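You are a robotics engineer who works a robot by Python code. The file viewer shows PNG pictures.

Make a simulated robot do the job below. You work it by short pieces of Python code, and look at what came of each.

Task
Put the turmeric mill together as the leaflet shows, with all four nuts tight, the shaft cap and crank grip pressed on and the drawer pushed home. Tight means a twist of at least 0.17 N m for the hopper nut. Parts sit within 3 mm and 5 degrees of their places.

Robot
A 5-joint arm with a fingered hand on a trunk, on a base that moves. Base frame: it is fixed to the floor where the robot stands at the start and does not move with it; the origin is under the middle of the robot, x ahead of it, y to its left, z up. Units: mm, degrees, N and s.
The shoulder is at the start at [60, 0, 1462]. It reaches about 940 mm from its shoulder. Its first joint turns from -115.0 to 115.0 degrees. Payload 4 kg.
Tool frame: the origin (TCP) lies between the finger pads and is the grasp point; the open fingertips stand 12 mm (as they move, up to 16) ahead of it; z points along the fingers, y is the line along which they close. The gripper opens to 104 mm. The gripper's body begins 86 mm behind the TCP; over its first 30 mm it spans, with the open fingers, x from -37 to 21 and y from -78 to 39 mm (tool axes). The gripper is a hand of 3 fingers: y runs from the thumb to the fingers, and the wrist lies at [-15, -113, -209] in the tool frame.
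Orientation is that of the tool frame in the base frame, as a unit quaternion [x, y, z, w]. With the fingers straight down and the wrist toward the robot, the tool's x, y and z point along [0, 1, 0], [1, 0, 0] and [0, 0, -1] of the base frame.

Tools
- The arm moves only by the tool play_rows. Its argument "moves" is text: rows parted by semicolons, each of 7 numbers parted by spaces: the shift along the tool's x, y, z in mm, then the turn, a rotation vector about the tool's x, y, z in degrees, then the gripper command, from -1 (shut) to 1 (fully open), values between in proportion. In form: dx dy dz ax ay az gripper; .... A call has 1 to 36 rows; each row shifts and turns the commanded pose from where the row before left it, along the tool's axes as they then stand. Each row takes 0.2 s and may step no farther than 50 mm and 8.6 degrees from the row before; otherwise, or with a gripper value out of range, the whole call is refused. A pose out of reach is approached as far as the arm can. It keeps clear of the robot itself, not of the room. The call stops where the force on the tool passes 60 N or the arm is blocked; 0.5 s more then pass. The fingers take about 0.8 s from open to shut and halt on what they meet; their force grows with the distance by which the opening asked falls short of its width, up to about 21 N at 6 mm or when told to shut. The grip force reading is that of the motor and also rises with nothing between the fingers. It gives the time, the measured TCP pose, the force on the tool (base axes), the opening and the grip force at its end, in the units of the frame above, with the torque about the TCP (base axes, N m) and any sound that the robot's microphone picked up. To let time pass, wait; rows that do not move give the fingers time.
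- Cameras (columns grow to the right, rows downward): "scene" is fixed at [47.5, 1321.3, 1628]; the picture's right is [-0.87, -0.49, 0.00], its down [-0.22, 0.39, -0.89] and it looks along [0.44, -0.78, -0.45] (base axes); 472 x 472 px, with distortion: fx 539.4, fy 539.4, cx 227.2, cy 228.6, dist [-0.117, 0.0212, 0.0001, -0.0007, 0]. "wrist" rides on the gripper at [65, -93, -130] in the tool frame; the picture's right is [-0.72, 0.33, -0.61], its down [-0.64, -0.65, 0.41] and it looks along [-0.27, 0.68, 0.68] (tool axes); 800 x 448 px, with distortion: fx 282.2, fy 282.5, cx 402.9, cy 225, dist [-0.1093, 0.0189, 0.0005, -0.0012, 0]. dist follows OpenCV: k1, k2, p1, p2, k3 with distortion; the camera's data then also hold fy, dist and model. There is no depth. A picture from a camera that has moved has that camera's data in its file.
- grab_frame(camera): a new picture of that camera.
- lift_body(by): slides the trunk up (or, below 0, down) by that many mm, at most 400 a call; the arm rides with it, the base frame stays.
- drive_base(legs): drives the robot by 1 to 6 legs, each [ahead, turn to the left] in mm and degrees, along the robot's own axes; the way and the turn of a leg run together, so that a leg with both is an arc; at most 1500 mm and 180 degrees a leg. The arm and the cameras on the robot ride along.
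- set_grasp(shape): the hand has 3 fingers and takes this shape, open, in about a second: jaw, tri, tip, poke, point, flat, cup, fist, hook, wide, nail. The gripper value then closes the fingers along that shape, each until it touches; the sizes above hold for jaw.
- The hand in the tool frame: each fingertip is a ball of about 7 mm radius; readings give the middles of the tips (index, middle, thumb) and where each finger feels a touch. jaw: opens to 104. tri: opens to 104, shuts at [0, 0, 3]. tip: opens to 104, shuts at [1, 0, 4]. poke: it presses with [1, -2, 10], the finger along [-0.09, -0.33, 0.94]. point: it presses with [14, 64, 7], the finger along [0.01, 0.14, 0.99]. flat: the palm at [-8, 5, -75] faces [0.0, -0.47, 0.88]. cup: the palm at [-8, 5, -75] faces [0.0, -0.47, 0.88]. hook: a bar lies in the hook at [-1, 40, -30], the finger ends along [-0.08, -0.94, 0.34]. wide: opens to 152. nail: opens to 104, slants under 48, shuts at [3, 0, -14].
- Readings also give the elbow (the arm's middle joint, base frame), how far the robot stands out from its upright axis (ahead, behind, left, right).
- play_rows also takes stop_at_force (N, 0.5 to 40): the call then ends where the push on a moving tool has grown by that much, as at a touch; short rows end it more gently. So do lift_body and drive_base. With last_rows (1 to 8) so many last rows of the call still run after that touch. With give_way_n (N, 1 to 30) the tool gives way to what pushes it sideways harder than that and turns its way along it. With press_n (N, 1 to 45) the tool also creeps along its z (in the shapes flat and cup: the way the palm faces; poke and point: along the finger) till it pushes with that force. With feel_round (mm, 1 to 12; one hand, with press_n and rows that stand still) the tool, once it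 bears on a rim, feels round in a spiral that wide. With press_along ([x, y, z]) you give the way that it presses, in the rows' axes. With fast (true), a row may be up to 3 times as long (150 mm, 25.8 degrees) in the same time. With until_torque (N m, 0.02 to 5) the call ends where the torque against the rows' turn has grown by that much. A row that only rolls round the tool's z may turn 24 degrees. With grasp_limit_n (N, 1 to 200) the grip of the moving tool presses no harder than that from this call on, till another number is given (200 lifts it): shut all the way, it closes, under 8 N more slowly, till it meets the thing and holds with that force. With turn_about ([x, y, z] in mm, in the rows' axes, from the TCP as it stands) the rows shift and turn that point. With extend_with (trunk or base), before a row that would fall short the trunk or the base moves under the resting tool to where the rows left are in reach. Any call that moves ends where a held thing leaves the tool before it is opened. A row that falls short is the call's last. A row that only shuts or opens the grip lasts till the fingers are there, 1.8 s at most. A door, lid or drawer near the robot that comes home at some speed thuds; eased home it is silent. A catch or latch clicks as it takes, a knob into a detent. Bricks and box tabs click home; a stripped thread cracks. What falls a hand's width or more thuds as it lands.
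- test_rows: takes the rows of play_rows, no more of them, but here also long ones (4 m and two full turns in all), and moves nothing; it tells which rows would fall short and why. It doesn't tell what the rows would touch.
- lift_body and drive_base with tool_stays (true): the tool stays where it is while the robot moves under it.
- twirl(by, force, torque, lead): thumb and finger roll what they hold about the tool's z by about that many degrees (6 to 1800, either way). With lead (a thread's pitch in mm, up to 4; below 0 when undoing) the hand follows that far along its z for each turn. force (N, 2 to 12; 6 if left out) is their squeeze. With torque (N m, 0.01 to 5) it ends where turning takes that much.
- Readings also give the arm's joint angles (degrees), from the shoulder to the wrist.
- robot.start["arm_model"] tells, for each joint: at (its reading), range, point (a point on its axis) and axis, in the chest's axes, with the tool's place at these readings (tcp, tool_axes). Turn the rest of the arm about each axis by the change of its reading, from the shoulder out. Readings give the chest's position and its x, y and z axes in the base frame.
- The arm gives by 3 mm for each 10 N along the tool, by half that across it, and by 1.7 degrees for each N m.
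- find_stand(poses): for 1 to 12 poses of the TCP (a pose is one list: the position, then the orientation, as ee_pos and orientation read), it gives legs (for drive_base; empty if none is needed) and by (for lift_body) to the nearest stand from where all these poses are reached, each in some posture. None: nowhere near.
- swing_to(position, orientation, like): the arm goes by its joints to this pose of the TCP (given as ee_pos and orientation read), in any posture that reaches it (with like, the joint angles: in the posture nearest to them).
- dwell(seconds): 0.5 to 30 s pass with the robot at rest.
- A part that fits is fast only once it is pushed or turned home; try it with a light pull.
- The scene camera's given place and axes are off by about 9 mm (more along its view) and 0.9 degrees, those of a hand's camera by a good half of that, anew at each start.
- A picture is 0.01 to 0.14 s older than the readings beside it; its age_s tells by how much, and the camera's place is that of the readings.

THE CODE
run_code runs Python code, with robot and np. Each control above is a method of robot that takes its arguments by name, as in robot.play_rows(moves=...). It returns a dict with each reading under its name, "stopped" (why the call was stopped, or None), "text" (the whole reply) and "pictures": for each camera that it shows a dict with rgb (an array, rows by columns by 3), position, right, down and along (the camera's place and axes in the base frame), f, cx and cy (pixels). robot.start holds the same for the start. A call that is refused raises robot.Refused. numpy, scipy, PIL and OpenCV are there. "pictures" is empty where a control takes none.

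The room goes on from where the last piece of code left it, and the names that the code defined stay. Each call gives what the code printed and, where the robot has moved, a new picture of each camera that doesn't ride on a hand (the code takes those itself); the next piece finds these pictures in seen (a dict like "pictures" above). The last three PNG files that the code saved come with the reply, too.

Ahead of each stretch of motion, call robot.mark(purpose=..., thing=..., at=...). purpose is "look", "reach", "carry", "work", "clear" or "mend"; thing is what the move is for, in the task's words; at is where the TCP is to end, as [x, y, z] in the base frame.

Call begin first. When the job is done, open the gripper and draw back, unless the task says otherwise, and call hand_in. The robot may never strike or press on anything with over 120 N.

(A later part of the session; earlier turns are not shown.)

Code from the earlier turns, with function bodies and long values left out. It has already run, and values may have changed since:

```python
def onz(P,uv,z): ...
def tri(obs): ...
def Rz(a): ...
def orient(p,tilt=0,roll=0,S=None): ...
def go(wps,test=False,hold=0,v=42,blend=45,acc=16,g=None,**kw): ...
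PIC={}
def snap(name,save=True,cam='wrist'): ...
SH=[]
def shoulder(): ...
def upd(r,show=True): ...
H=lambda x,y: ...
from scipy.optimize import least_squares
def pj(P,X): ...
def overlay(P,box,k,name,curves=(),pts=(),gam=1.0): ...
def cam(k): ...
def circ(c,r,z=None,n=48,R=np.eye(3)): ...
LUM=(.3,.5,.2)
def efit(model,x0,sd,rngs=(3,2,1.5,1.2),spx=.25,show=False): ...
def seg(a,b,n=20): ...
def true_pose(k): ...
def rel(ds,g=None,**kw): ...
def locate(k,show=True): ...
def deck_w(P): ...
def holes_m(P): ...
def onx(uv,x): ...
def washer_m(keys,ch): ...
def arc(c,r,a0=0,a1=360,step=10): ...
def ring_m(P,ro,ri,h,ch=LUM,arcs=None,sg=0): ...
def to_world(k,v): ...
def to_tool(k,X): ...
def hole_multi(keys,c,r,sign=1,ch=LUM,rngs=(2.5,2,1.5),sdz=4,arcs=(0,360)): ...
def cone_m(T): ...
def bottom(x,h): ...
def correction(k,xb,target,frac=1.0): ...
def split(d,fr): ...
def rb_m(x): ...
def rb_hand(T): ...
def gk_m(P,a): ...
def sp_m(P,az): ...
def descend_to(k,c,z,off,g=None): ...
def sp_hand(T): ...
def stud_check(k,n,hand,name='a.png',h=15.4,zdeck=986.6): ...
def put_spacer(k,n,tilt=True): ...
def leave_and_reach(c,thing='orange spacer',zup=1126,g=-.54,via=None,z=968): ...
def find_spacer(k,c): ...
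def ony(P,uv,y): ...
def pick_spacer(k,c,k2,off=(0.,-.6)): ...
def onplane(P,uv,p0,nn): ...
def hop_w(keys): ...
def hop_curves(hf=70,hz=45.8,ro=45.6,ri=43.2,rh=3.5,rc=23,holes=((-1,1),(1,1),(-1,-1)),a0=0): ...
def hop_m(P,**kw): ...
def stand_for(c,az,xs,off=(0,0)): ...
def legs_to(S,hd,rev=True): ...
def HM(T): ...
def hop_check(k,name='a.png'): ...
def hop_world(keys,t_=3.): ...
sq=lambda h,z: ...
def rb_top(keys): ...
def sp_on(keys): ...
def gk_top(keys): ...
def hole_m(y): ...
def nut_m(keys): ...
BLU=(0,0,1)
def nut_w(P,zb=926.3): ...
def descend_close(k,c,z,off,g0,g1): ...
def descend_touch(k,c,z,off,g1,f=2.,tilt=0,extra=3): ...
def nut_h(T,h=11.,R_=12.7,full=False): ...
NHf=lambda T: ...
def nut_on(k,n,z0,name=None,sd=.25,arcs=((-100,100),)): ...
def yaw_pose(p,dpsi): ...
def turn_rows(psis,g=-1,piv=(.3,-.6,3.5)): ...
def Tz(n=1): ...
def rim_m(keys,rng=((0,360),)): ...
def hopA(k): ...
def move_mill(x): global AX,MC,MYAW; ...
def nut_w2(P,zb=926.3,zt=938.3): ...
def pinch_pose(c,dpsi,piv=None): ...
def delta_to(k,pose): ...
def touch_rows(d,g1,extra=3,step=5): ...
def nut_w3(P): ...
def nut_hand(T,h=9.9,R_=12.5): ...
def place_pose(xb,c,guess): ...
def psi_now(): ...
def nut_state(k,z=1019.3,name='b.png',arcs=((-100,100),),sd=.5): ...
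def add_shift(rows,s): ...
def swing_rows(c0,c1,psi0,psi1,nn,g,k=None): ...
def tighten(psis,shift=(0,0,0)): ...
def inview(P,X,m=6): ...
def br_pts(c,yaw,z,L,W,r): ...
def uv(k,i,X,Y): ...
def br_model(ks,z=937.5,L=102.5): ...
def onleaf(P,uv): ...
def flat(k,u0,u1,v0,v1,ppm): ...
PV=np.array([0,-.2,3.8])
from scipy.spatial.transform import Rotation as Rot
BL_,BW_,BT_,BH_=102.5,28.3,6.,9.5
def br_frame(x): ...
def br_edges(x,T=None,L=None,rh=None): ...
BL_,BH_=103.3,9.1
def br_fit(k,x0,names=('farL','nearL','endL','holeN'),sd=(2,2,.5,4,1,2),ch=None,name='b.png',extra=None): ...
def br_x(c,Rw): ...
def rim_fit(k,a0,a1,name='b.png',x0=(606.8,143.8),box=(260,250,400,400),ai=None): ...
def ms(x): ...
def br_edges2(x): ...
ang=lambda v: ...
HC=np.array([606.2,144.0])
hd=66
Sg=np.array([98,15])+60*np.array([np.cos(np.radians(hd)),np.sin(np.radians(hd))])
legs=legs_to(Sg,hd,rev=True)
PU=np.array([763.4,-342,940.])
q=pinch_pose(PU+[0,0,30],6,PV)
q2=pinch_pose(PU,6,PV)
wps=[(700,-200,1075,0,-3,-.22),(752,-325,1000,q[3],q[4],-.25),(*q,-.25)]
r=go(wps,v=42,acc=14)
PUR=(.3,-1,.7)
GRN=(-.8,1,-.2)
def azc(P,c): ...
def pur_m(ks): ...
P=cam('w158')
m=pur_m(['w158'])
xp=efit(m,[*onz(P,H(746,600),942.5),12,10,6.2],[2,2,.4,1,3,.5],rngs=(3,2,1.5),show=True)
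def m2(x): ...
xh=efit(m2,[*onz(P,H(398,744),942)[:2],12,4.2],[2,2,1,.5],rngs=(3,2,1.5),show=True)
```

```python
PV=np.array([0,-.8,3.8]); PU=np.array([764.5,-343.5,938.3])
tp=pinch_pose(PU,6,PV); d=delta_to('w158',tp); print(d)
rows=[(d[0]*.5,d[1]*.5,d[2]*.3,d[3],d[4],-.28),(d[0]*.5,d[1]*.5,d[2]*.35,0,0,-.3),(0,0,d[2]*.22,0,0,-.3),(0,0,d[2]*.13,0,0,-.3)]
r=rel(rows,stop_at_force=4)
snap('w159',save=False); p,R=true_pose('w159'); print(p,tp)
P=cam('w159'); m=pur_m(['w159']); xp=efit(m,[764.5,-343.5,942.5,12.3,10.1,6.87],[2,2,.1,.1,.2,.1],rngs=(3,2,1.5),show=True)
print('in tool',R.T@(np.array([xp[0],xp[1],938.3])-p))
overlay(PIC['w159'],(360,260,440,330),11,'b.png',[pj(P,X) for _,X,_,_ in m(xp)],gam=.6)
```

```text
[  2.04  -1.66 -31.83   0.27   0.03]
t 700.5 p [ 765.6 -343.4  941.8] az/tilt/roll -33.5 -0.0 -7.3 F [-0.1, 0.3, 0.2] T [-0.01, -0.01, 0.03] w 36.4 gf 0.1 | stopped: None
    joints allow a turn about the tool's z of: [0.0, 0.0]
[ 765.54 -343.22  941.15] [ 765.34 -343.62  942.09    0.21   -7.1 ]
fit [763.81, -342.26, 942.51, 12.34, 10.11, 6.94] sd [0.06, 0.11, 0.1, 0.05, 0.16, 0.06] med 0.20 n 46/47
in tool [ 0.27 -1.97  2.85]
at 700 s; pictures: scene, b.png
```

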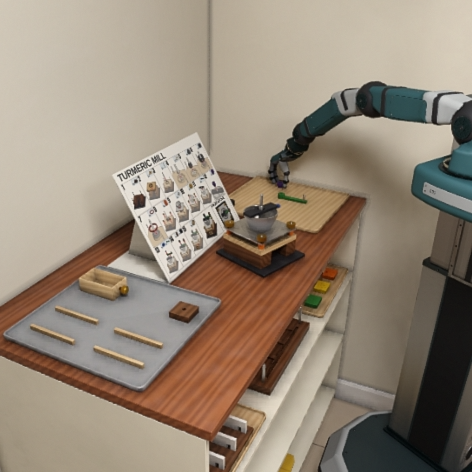

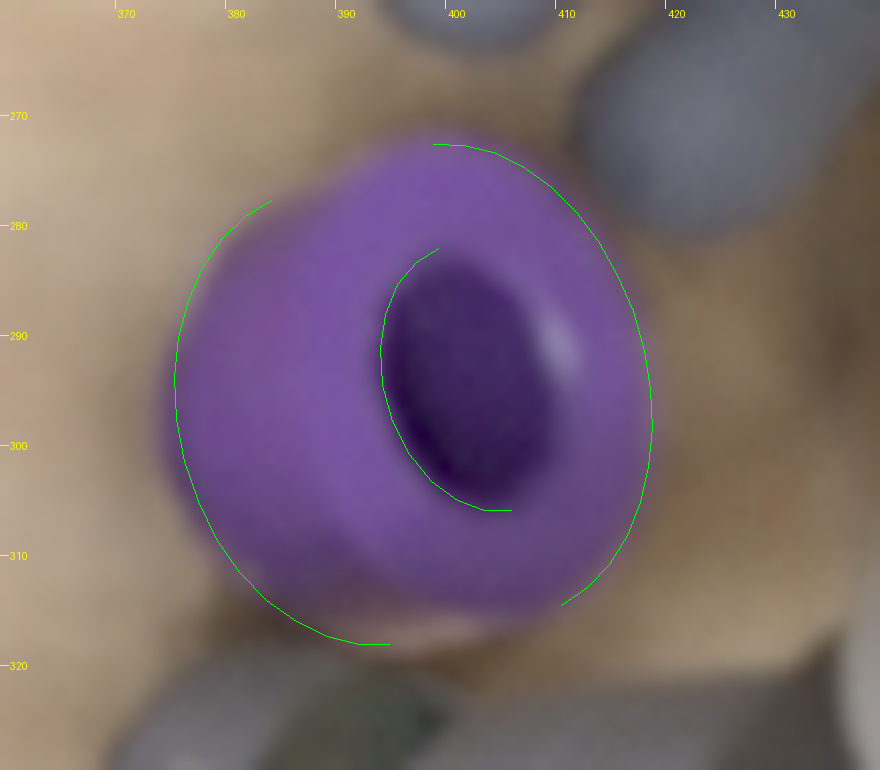

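```python
dd=R@np.array([.2,-1.0,-.4])
r=rel([(*dd,0,0,-.42),(0,0,0,0,0,-1),(0,0,0,0,0,-1)],grasp_limit_n=6); print(r['fingertips'])
snap('w160',save=False)
def ring6(k,x,spec):
    """x: top centre (3), tilts(2). spec: list of (dz,r,a0,a1,channel,sign) with angles relative to the viewing azimuth"""
    P=cam(k); c=np.array(x[:3]); Rr=Rot.from_euler('xy',x[3:5],degrees=True).as_matrix(); a_=azc(P,c)
    return [(P,(arc([0,0,dz],r_,a_+a0,a_+a1,abs(a1-a0)/12))@Rr.T+c,sg,ch) for dz,r_,a0,a1,ch,sg in spec]
PSPEC=[(0,12.3,-60,60,PUR,0),(-10.1,12.3,120,225,PUR,0),(0,6.9,100,260,LUM,0)]
def fit6(k,x0,spec,sd=(1.5,1.5,.6,3,3),name='b.png',box=(360,255,445,335),gam=.6,rngs=(3,2,1.5)):
    m=lambda x: ring6(k,x,spec); x=efit(m,x0,list(sd),rngs=rngs,show=True); P=cam(k)
    if name: overlay(PIC[k],box,11,name,[pj(P,X) for _,X,_,_ in m(x)],gam=gam)
    return x
x6=fit6('w160',[763.8,-342.3,942.5,0,0],PSPEC)
```

```text
t 702.1 p [ 765.8 -342.7  943.3] az/tilt/roll -33.5 -0.0 -7.3 F [0.1, 0.0, 0.6] T [-0.01, -0.01, 0.02] w 16.0 gf 6.3 | stopped: None
    mean force: [0.09, -0.18, 0.22]
    touch: [[5.9, 10.7, 4.0], [-4.5, 9.7, 4.1], [0.7, -12.1, 2.3]]
    joints allow a turn about the tool's z of: [0.0, 0.0]
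[[9.4, 14.1, 4.7], [-9.1, 13.9, 3.9], [0.0, -18.4, 3.4]]
fit [764.06, -342.58, 942.99, -2.03, 1.55] sd [0.17, 0.36, 0.42, 0.51, 0.8] med 0.27 n 35/39
at 702 s; pictures: scene, b.png
```

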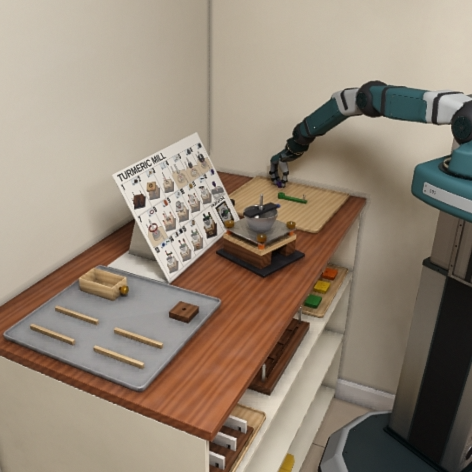

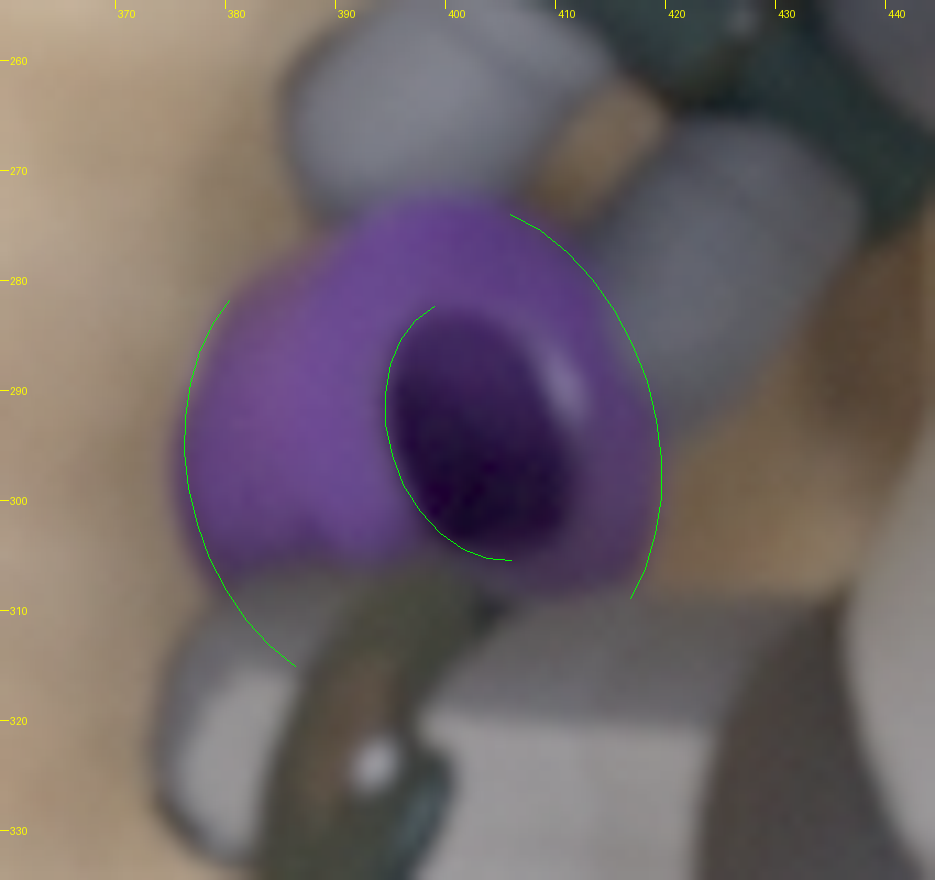

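```python
p,R=true_pose('w160'); ct=R.T@(np.array([763.95,-342.5,942.7])-p); ut=R.T@np.array([0,0,1.]); print(ct)
def hold_pose(ct,ut,c,guess=(0,0)):
    def f(v):
        R=orient(v[:3],v[3],v[4]); return [*(v[:3]+R@ct-c),*(100*(R@ut)[:2])]
    return least_squares(f,[*c,*guess]).x
q=hold_pose(ct,ut,np.array([*HC,1122.]),(0,-7)); print(q)
robot.mark(purpose='carry',thing='purple bush',at=[607,144,1070])
r=go([(764,-341,980,q[3],q[4],-1),(710,-190,1090,q[3],q[4],-1),(632,70,1133,q[3],q[4],-1),(*q,-1)],v=42,acc=12)
print(r['fingertips'])
snap('w161'); locate('w161')
p,R=true_pose('w161'); u_=R@ut
x6=fit6('w161',[*(p+R@ct),-np.degrees(u_[1]),np.degrees(u_[0])],PSPEC,sd=(1,1,.4,2,2))
```

```text
[-0.62 -1.26 -0.38]
[ 607.29  144.87 1121.57   -0.01   -7.2 ]
t 706.1 p [ 608.2  142.8 1118.9] az/tilt/roll 7.5 0.5 -7.0 F [-0.3, 0.2, 0.2] T [-0.02, -0.02, 0.0] w 17.2 gf 4.6 | stopped: None
    touch: [[5.9, 11.1, 4.0], [-5.6, 9.8, 3.7], [1.3, -12.0, 3.4]]
    joints allow a turn about the tool's z of: [0.0, 0.0]
[[9.4, 14.1, 4.7], [-9.1, 13.9, 3.9], [0.3, -18.9, 3.3]]
leaflet 293 med 0.03 d [-0.82, 0.5, 0.4, 0.03, 0.03, 0.04] TCP [ 606.91  144.58 1119.13]
fit [606.24, 143.72, 1119.52, -0.64, -0.34] sd [0.29, 0.15, 0.33, 0.62, 0.58] med 0.29 n 31/39
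at 706 s; pictures: scene, w161.png, b.png
```

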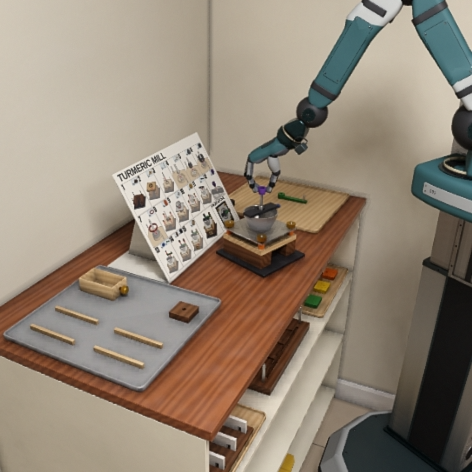

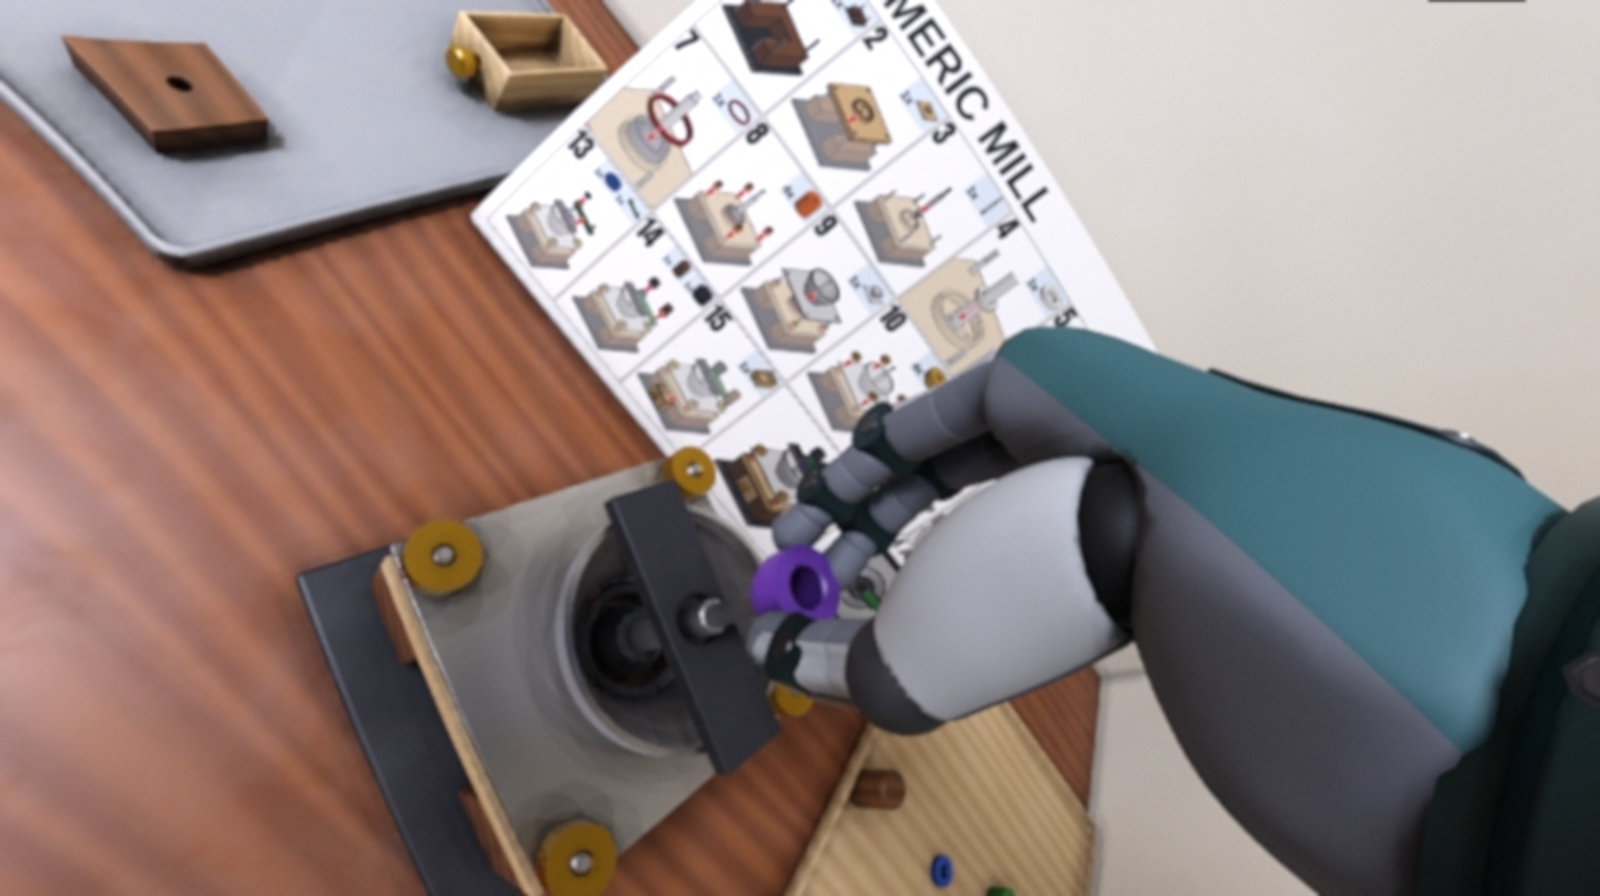

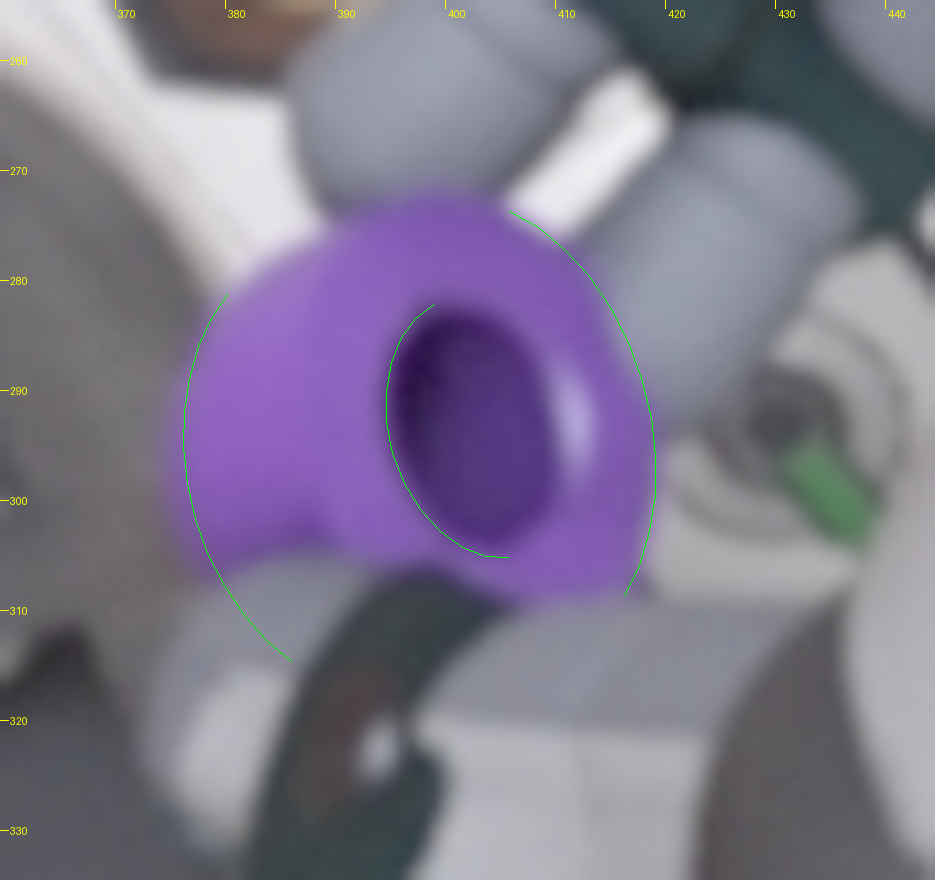

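```python
r=rel([(0,0,-4,0,0),(0,0,-6,0,0),(0,0,-8,0,0),(0,0,-8,0,0),(0,0,-5,0,0)],stop_at_force=2.5)
snap('w162',save=False); locate('w162')
p,R=true_pose('w162'); u_=R@ut; print(p+R@ct)
P=cam('w162')
def br_all(k,x0,names,box=(290,230,440,400),sd=(1,1,.2,1.5,.3,.3),name='b2.png',extra=()):
    P=cam(k)
    def E2(x):
        c,Rr=br_frame(x); F=lambda X:np.array(X)@Rr.T+c; E=br_edges(x); L,W,T=BL_,BW_,BT_
        E['nearR']=F(seg([-L/2+2,W/2,-T],[-20,W/2,-T],10)); E['endR2']=F(seg([-L/2,W/2-2,0],[-L/2,-W/2+8,0],8)); E['farL2']=F(seg([L/2-2,-W/2,0],[26,-W/2,0],10)); return E
    m=lambda x:[(P,E2(x)[k_],0,LUM) for k_ in names]
    x=efit(m,x0,list(sd),rngs=(3,2,1.5),show=True)
    overlay(PIC[k],box,7,name,[pj(P,X) for _,X,_,_ in m(x)]+[(pj(P,E2(x)['hole']),1)]+[(pj(P,e_),2) for e_ in extra],gam=.6); return x
xb=br_all('w161',[606.1,144,1060,71.5,0,0],['farL2','nearL','endL','nearR','endR2'],extra=[circ(HC,6,1070)])
x6=fit6('w162',[*(p+R@ct),-np.degrees(u_[1]),np.degrees(u_[0])],PSPEC,sd=(1,1,.4,1,1))
```

```text
t 707.8 p [ 607.9  144.7 1087.1] az/tilt/roll 7.6 0.5 -6.9 F [0.3, -0.1, -0.6] T [0.0, -0.01, 0.03] w 17.2 gf 3.7 | stopped: None
    touch: [[7.1, 10.6, 4.6], [-5.3, 10.6, 3.9], [1.1, -12.5, 2.4]]
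    joints allow a turn about the tool's z of: [0.0, 0.0]
leaflet 270 med 0.03 d [-0.38, -0.05, 0.93, -0.01, 0.02, 0.06] TCP [ 607.5   144.86 1087.41]
[ 606.41  144.   1087.83]
fit [606.05, 144.03, 1060.46, 71.49, -0.15, -0.02] sd [0.11, 0.13, 0.17, 0.18, 0.28, 0.28] med 0.21 n 47/52
fit [606.97, 144.16, 1087.73, 0.62, 0.01] sd [0.28, 0.14, 0.33, 0.58, 0.48] med 0.22 n 32/39
at 708 s; pictures: scene, b2.png, b.png
```

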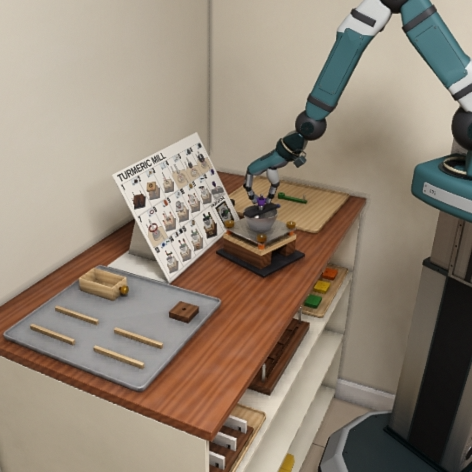

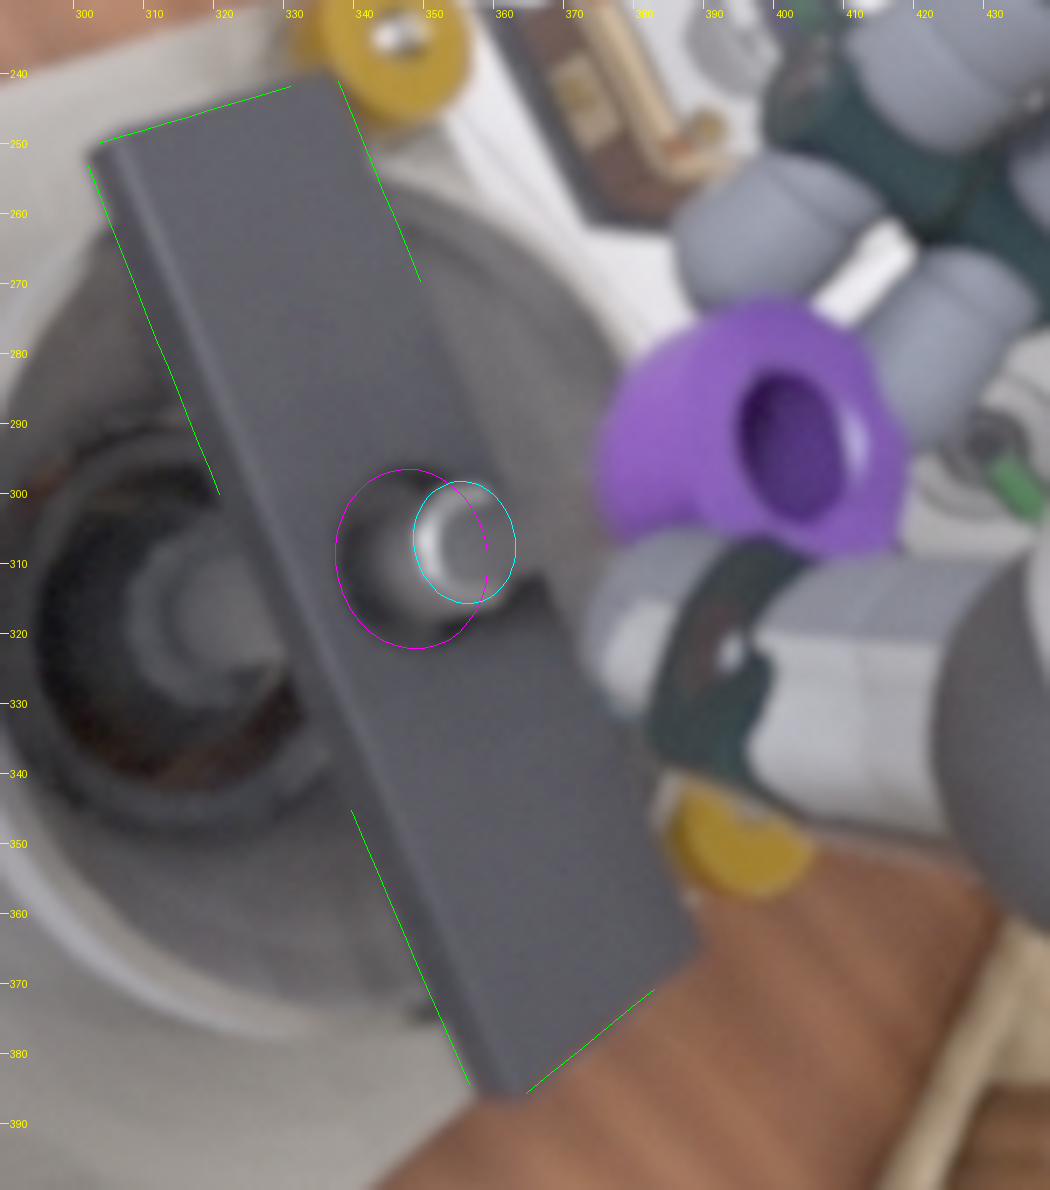

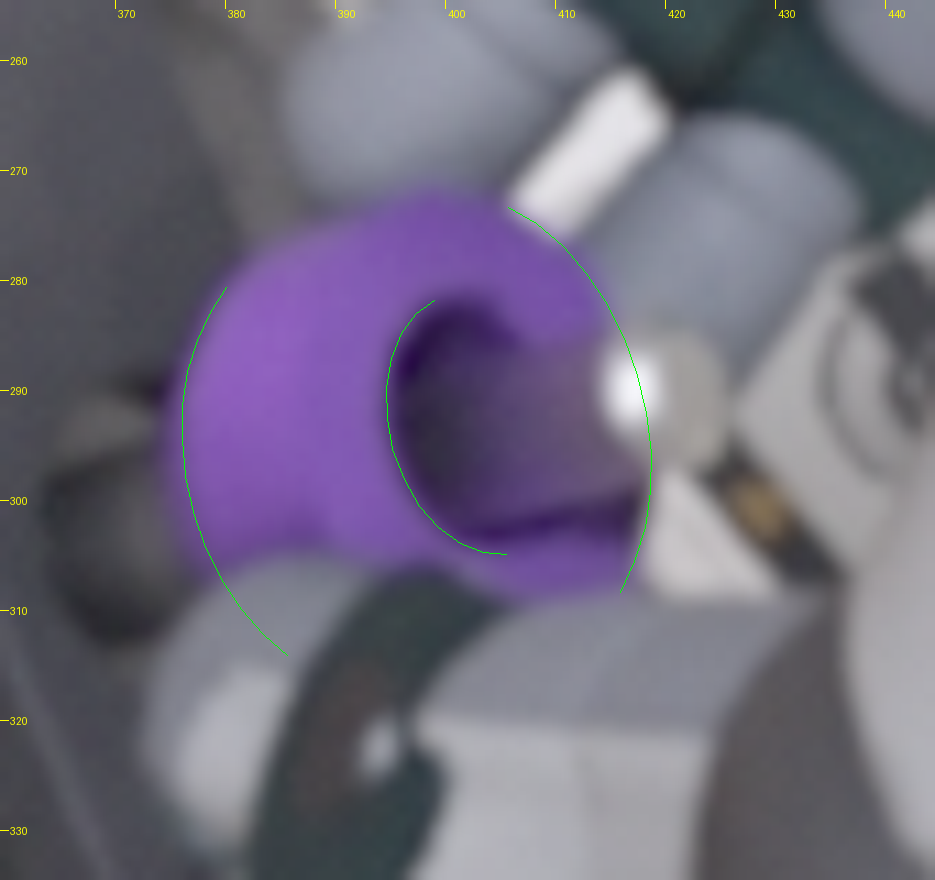

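```python
r=rel([(-.5,-.1,-1,0,0)]+[(0,0,-1.5,0,0)]*12,stop_at_force=2.5)
snap('w163',save=False); locate('w163')
p,R=true_pose('w163'); u_=R@ut; print(p+R@ct)
x6=fit6('w163',[*(p+R@ct),-np.degrees(u_[1]),np.degrees(u_[0])],PSPEC,sd=(1,1,.4,1,1))
```

```text
t 710.8 p [ 607.   143.7 1071.9] az/tilt/roll 7.5 0.5 -7.0 F [0.6, 0.1, 0.3] T [0.03, -0.02, 0.01] w 16.8 gf 5.0 | stopped: stopped in row 13: the force on the tool changed by as much as was asked; the commanded pose now lies on the row's line, as far along as the tool got
    touch: [[7.4, 11.0, 5.7], [-4.4, 10.3, 4.5], [1.0, -12.4, 3.2]]
    joints allow a turn about the tool's z of: [0.0, 0.0]
    stopped in row 13: the force on the tool changed by as much as was asked; the commanded pose now lies on the row's line, as far along as the tool got
leaflet 259 med 0.03 d [0.48, 0.01, 0.71, 0.0, 0.01, 0.03] TCP [ 607.35  144.36 1071.95]
[ 606.25  143.49 1072.37]
fit [606.85, 143.69, 1072.77, 0.53, 0.59] sd [0.26, 0.13, 0.3, 0.58, 0.49] med 0.20 n 35/39
at 711 s; pictures: scene, b.png
```

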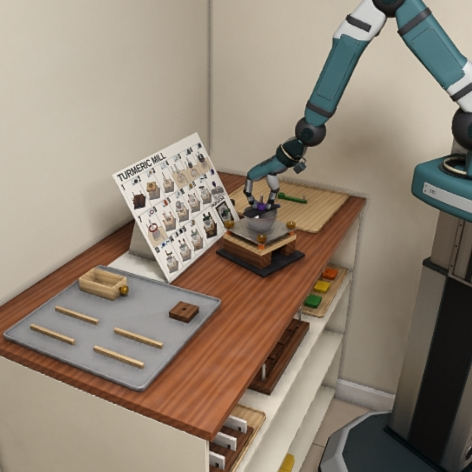

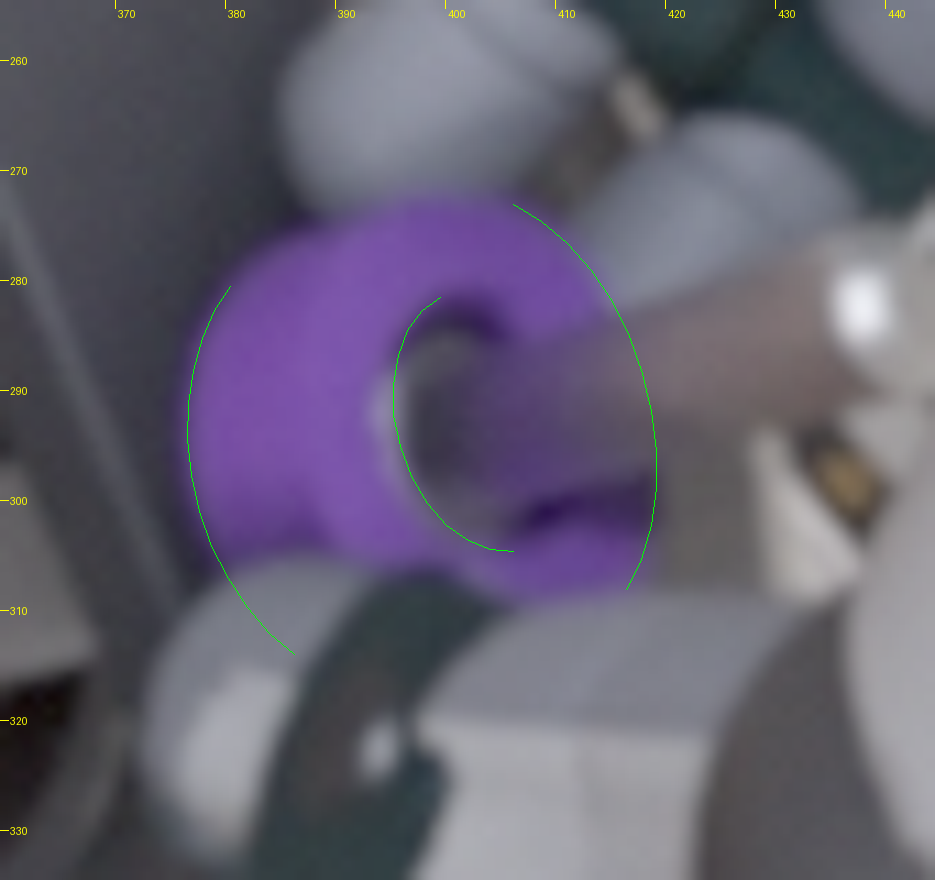

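```python
robot.mark(purpose='clear',thing='purple bush',at=[615,120,1128])
r=rel([(0,0,.5,0,0,-.36),(0,0,2,0,0,-.32),(0,0,12,0,0,-.3),(0,0,20,0,0,-.3),(2,-4,14,0,2,-.3),(6,-16,8,0,4,-.3)])
snap('w164'); locate('w164')
PS2=[(0,12.3,-110,-30,PUR,0),(0,12.3,30,100,PUR,0),(-10.1,12.3,110,250,PUR,0)]
u=pj(cam('w164'),np.array([*HC,1070]))
x6=fit6('w164',[*HC,1070.5,0,0],PS2,sd=(.3,.3,2,1,1),box=(u[0]-40,u[1]-45,u[0]+50,u[1]+35))
```

```text
t 713.1 p [ 616.5  124.1 1129.5] az/tilt/roll 4.7 0.5 -0.8 F [-0.6, 0.2, 0.6] T [0.03, -0.05, -0.02] w 35.6 gf 0.1 | stopped: None
    joints allow a turn about the tool's z of: [0.0, 0.0]
leaflet 336 med 0.03 d [-0.7, 0.39, -0.01, -0.0, 0.06, 0.07] TCP [ 615.24  124.6  1128.73]
fit [605.55, 143.82, 1071.79, 0.33, 0.33] sd [0.2, 0.11, 0.41, 0.82, 0.92] med 0.26 n 38/39
at 713 s; pictures: scene, w164.png, b.png
```

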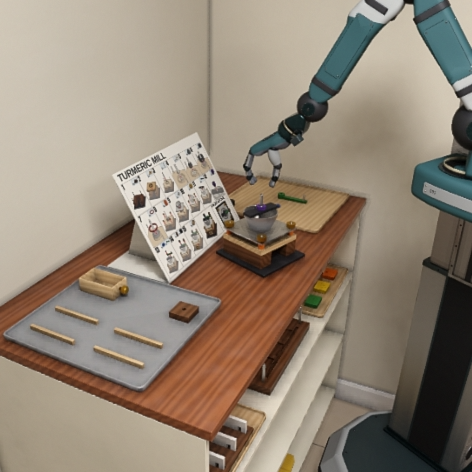

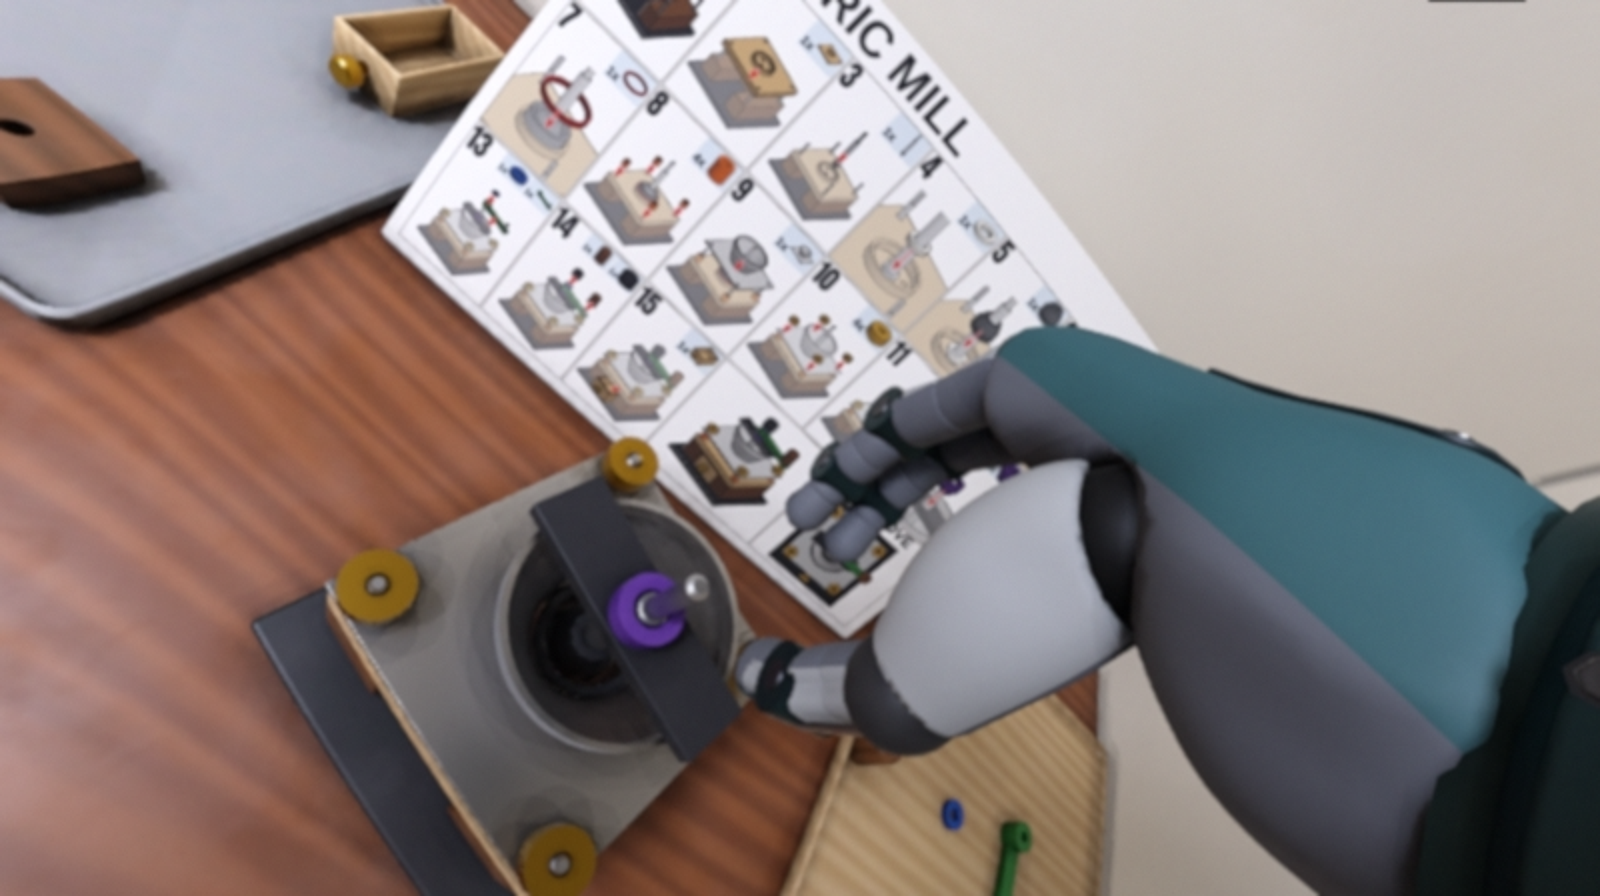

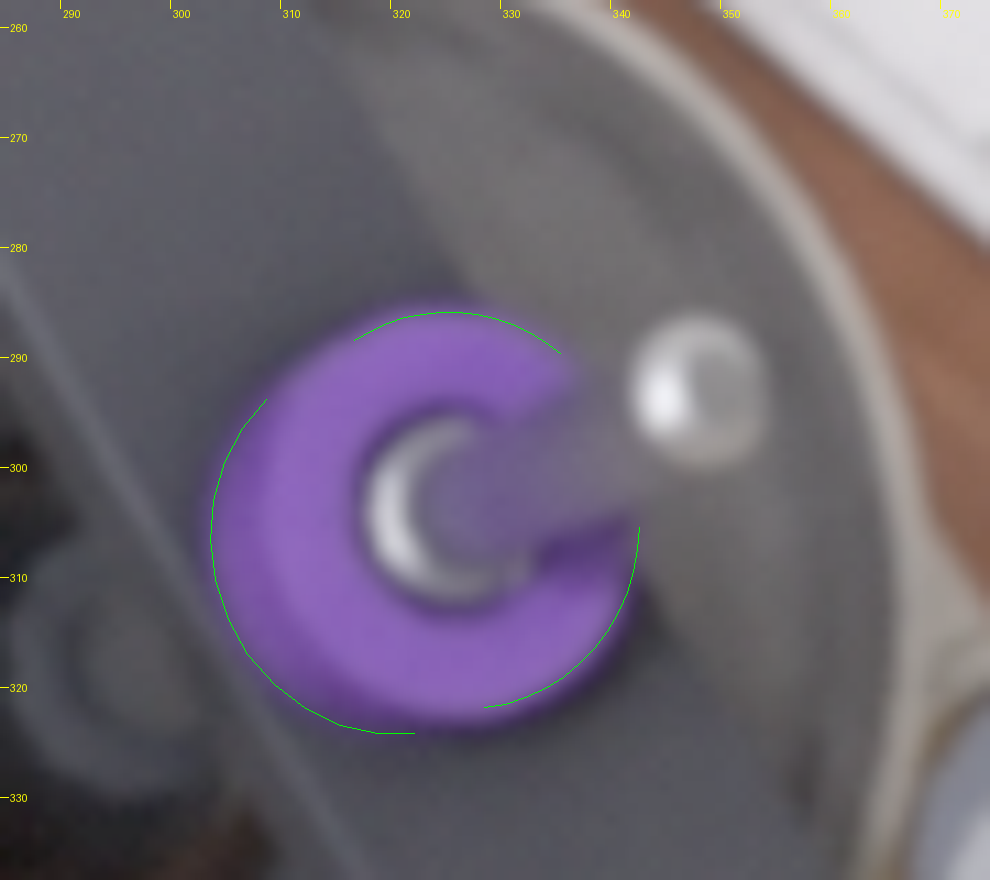

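```python
HB=np.array([719.8,-253.2,937.6]); DPS=-20
q=pinch_pose(HB+[0,0,32],DPS,PV); q2=pinch_pose(HB,DPS,PV); print(q)
robot.mark(purpose='reach',thing='crank',at=list(np.round(q2[:3])))
wps=[(660,-20,1110,.5,8,-.28),(712,-225,1010,q[3],q[4],-.25),(*q,-.25)]
print(go(wps+[(*q2,-.25)],test=True))
r=go(wps,v=42,acc=14)
snap('w165')
```

```text
[ 719.57 -254.44  973.27    2.5    23.93]
14 rows: every row is in reach
fingertips at the last pose, as now bent (base frame): [[742.0, -268.0, 942.0], [728.0, -279.0, 937.0], [702.0, -235.0, 940.0]]
None
t 716.3 p [ 717.4 -256.1  975.9] az/tilt/roll -31.1 2.4 23.5 F [1.1, -0.2, -0.2] T [0.01, 0.02, 0.01] w 37.4 gf 0.0 | stopped: None
    joints allow a turn about the tool's z of: [0.0, 0.0]
at 716 s; pictures: scene, w165.png
```

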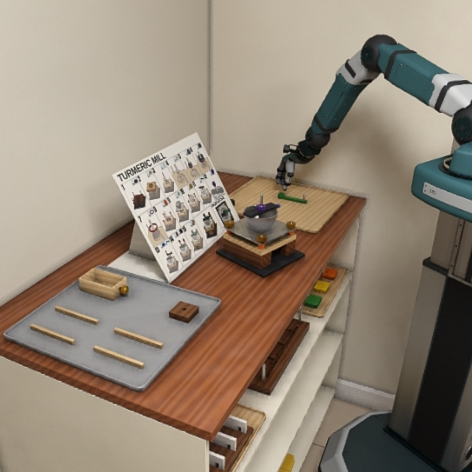

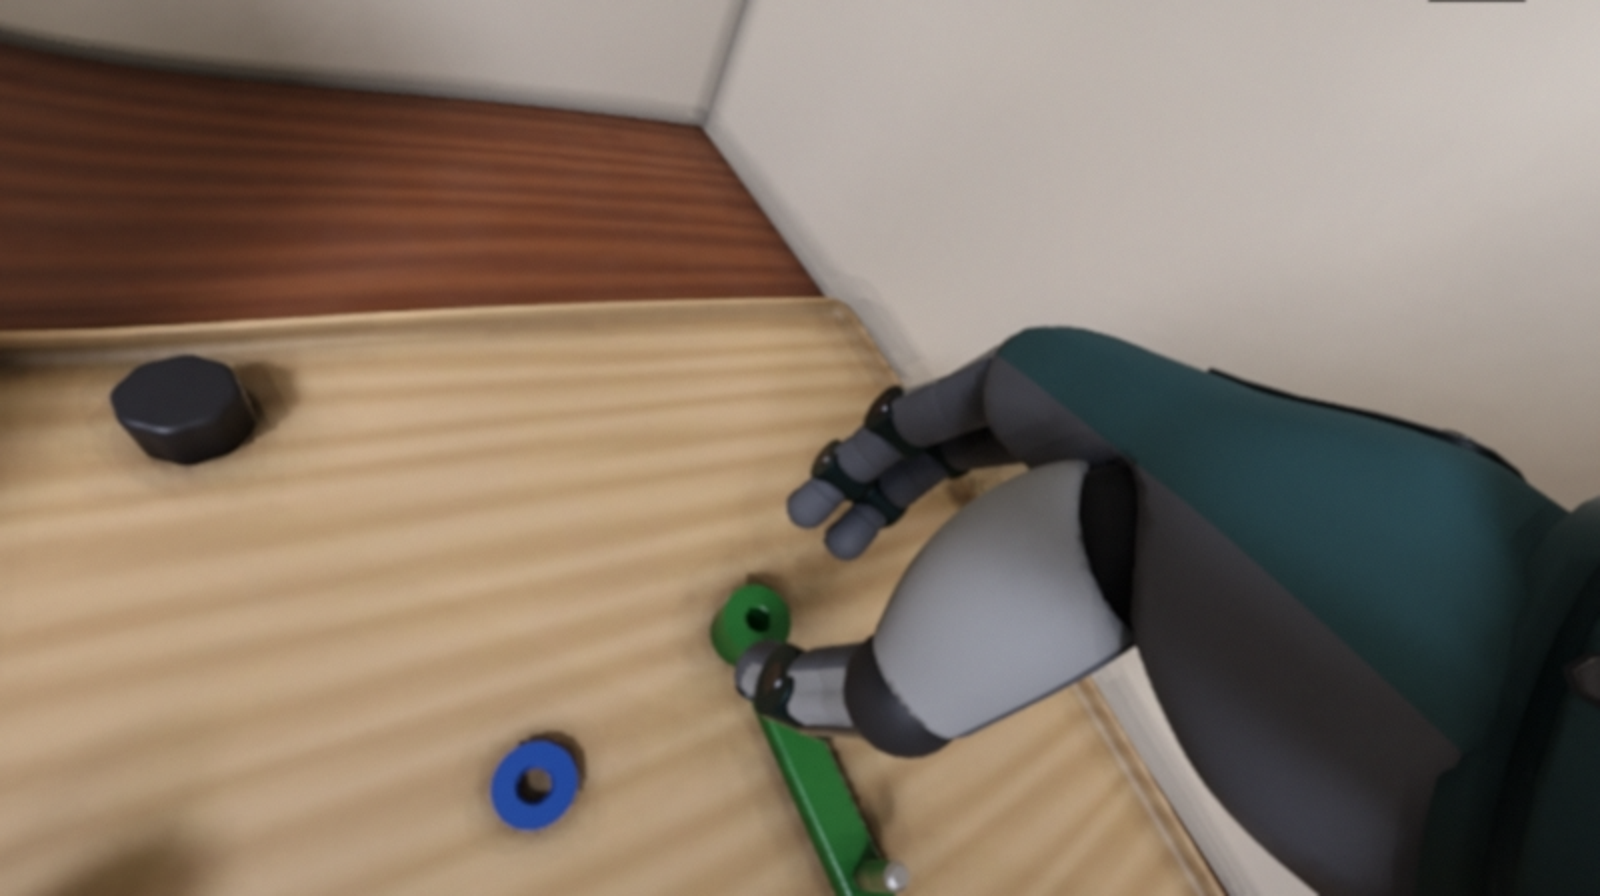

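```python
P=cam('w165')
HSPEC=[(0,12.1,-90,50,GRN,0),(-15.2,12.1,150,260,GRN,0),(0,4.3,0,330,LUM,0)]
u=pj(P,np.array([*HB[:2],941.7]))
x6=fit6('w165',[719.8,-253.2,941.7,0,0],HSPEC,sd=(2,2,.2,.1,.1),box=(345,280,425,350))
# crank arm from w158 (near top view) and w165
def arm_m(ks):
    def m(x):
        o=[]
        for k,(s0,s1),c in ks:
            Pk=cam(k); Rr=Rz(x[0]); F=lambda X:np.array(X)@Rr.T+[c[0],c[1],926.5]
            vloc=Rr.T@(Pk['position']-[c[0],c[1],926.5])
            for sg in (1,-1):
                z=0 if sg*vloc[1]>x[1] else x[2]
                o.append((Pk,F(seg([s0,sg*x[1],z],[s1,sg*x[1],z],12)),0,GRN))
        return o
    return m
m=arm_m([('w165',(42,72),x6[:2]),('w158',(15,27),(719.75,-253.21)),('w151',(16,38),(719.9,-253.2))])
xa=efit(m,[180,7.5,8],[2,1,2],rngs=(3,2,1.5),show=True)
overlay(PIC['w165'],(360,340,470,448),9,'b2.png',[pj(P,X) for Pk,X,_,_ in m(xa)[:2]],gam=.7)
print('pin',tri([(P,H(897,877)),(cam('w152'),(508.7,377.2)),(cam('w157'),H(936,779))]))
def mw(x):
    c=np.array([x[0],x[1],931.]); return [(P,arc(c,x[2],0,350,10),0,BLU),(P,arc(c,x[3],0,345,15),0,BLU)]
xw=efit(mw,[*onz(P,H(535,785),931)[:2],11,4.3],[2,2,1,1],rngs=(3,2,1.5),show=True)
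print(tri([(P,H(535,785)),(cam('w151'),(407.6,154.3)),(cam('w149'),(383.8,173.8))]))
```

```text
fit [719.37, -253.63, 941.54, -0.0, -0.0] sd [0.09, 0.11, 0.19, 0.1, 0.1] med 0.26 n 35/39
fit [180.24, 7.57, 6.83] sd [0.05, 0.03, 0.11] med 0.27 n 70/72
pin (array([ 635.68, -253.65,  952.33]), [0.4, 0.5, 0.9])
fit [699.96, -177.41, 11.28, 4.59] sd [0.03, 0.03, 0.03, 0.05] med 0.19 n 58/60
(array([ 700.24, -177.46,  930.31]), [0.2, 0.3, 0.3])
at 716 s; pictures: b.png, b2.png
```

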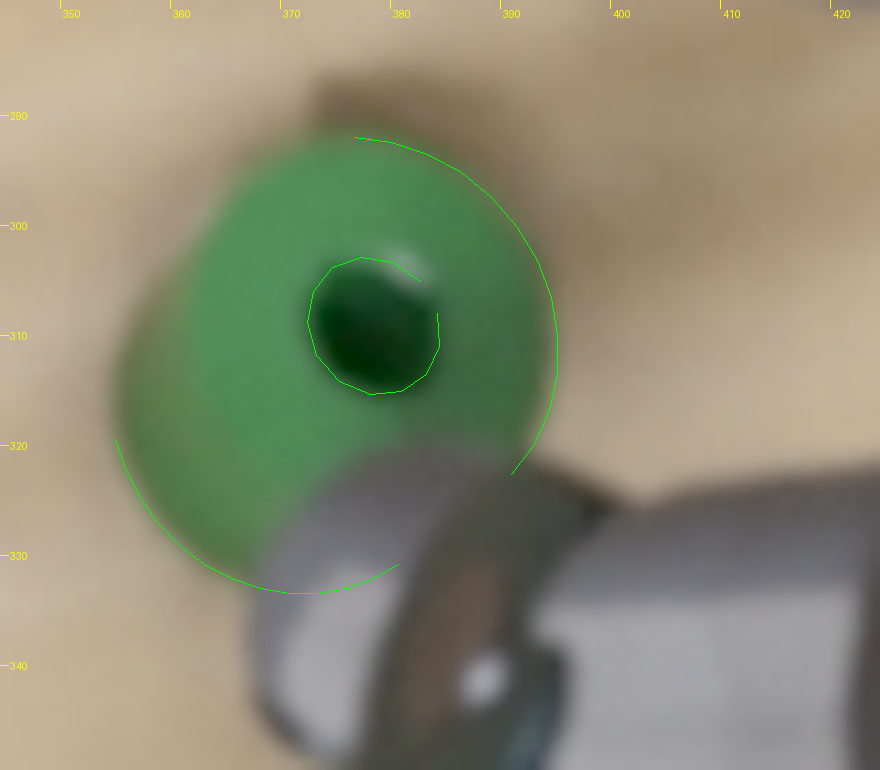

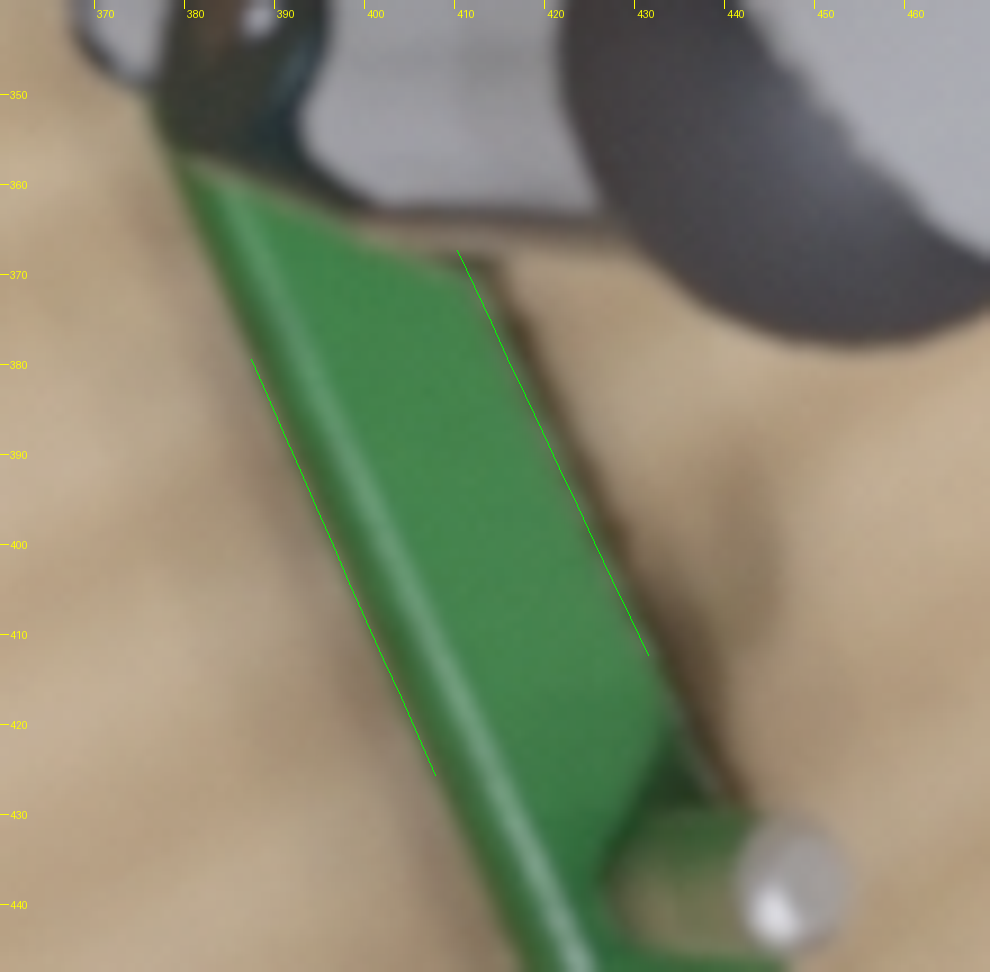

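```python
HB=np.array([719.5,-253.5,937.4]); PV=np.array([0,-1.2,3.8])
tp=pinch_pose(HB,DPS,PV); d=delta_to('w165',tp); print(d)
rows=[(d[0]*.5,d[1]*.5,d[2]*.3,d[3],d[4],-.28),(d[0]*.5,d[1]*.5,d[2]*.35,0,0,-.3),(0,0,d[2]*.22,0,0,-.3),(0,0,d[2]*.13,0,0,-.3)]
r=rel(rows,stop_at_force=4)
snap('w166',save=False); p,R=true_pose('w166'); print(p,tp)
HSPEC=[(0,12.1,-70,70,GRN,0),(-15.2,12.1,110,215,GRN,0),(0,4.3,0,330,LUM,0)]
x6=fit6('w166',[719.4,-253.6,941.6,0,0],HSPEC,sd=(2,2,.3,.1,.1))
e=R.T@(np.array([x6[0],x6[1],x6[2]-4.2])-p)-PV; print('tool err',e)
```

```text
[  1.98   0.78 -33.95  -0.02   0.3 ]
t 718.1 p [ 721.8 -254.8  941.6] az/tilt/roll -31.1 2.6 23.6 F [0.1, -0.1, 0.5] T [-0.01, 0.0, 0.01] w 36.0 gf 0.1 | stopped: None
    joints allow a turn about the tool's z of: [0.0, 0.0]
[ 721.35 -254.03  941.38] [ 719.52 -255.05  941.07    2.5    23.93]
fit [720.26, -252.65, 941.35, -0.03, -0.0] sd [0.08, 0.16, 0.25, 0.1, 0.1] med 0.18 n 37/39
tool err [-1.02 -0.57  0.3 ]
at 718 s; pictures: scene, b.png
```

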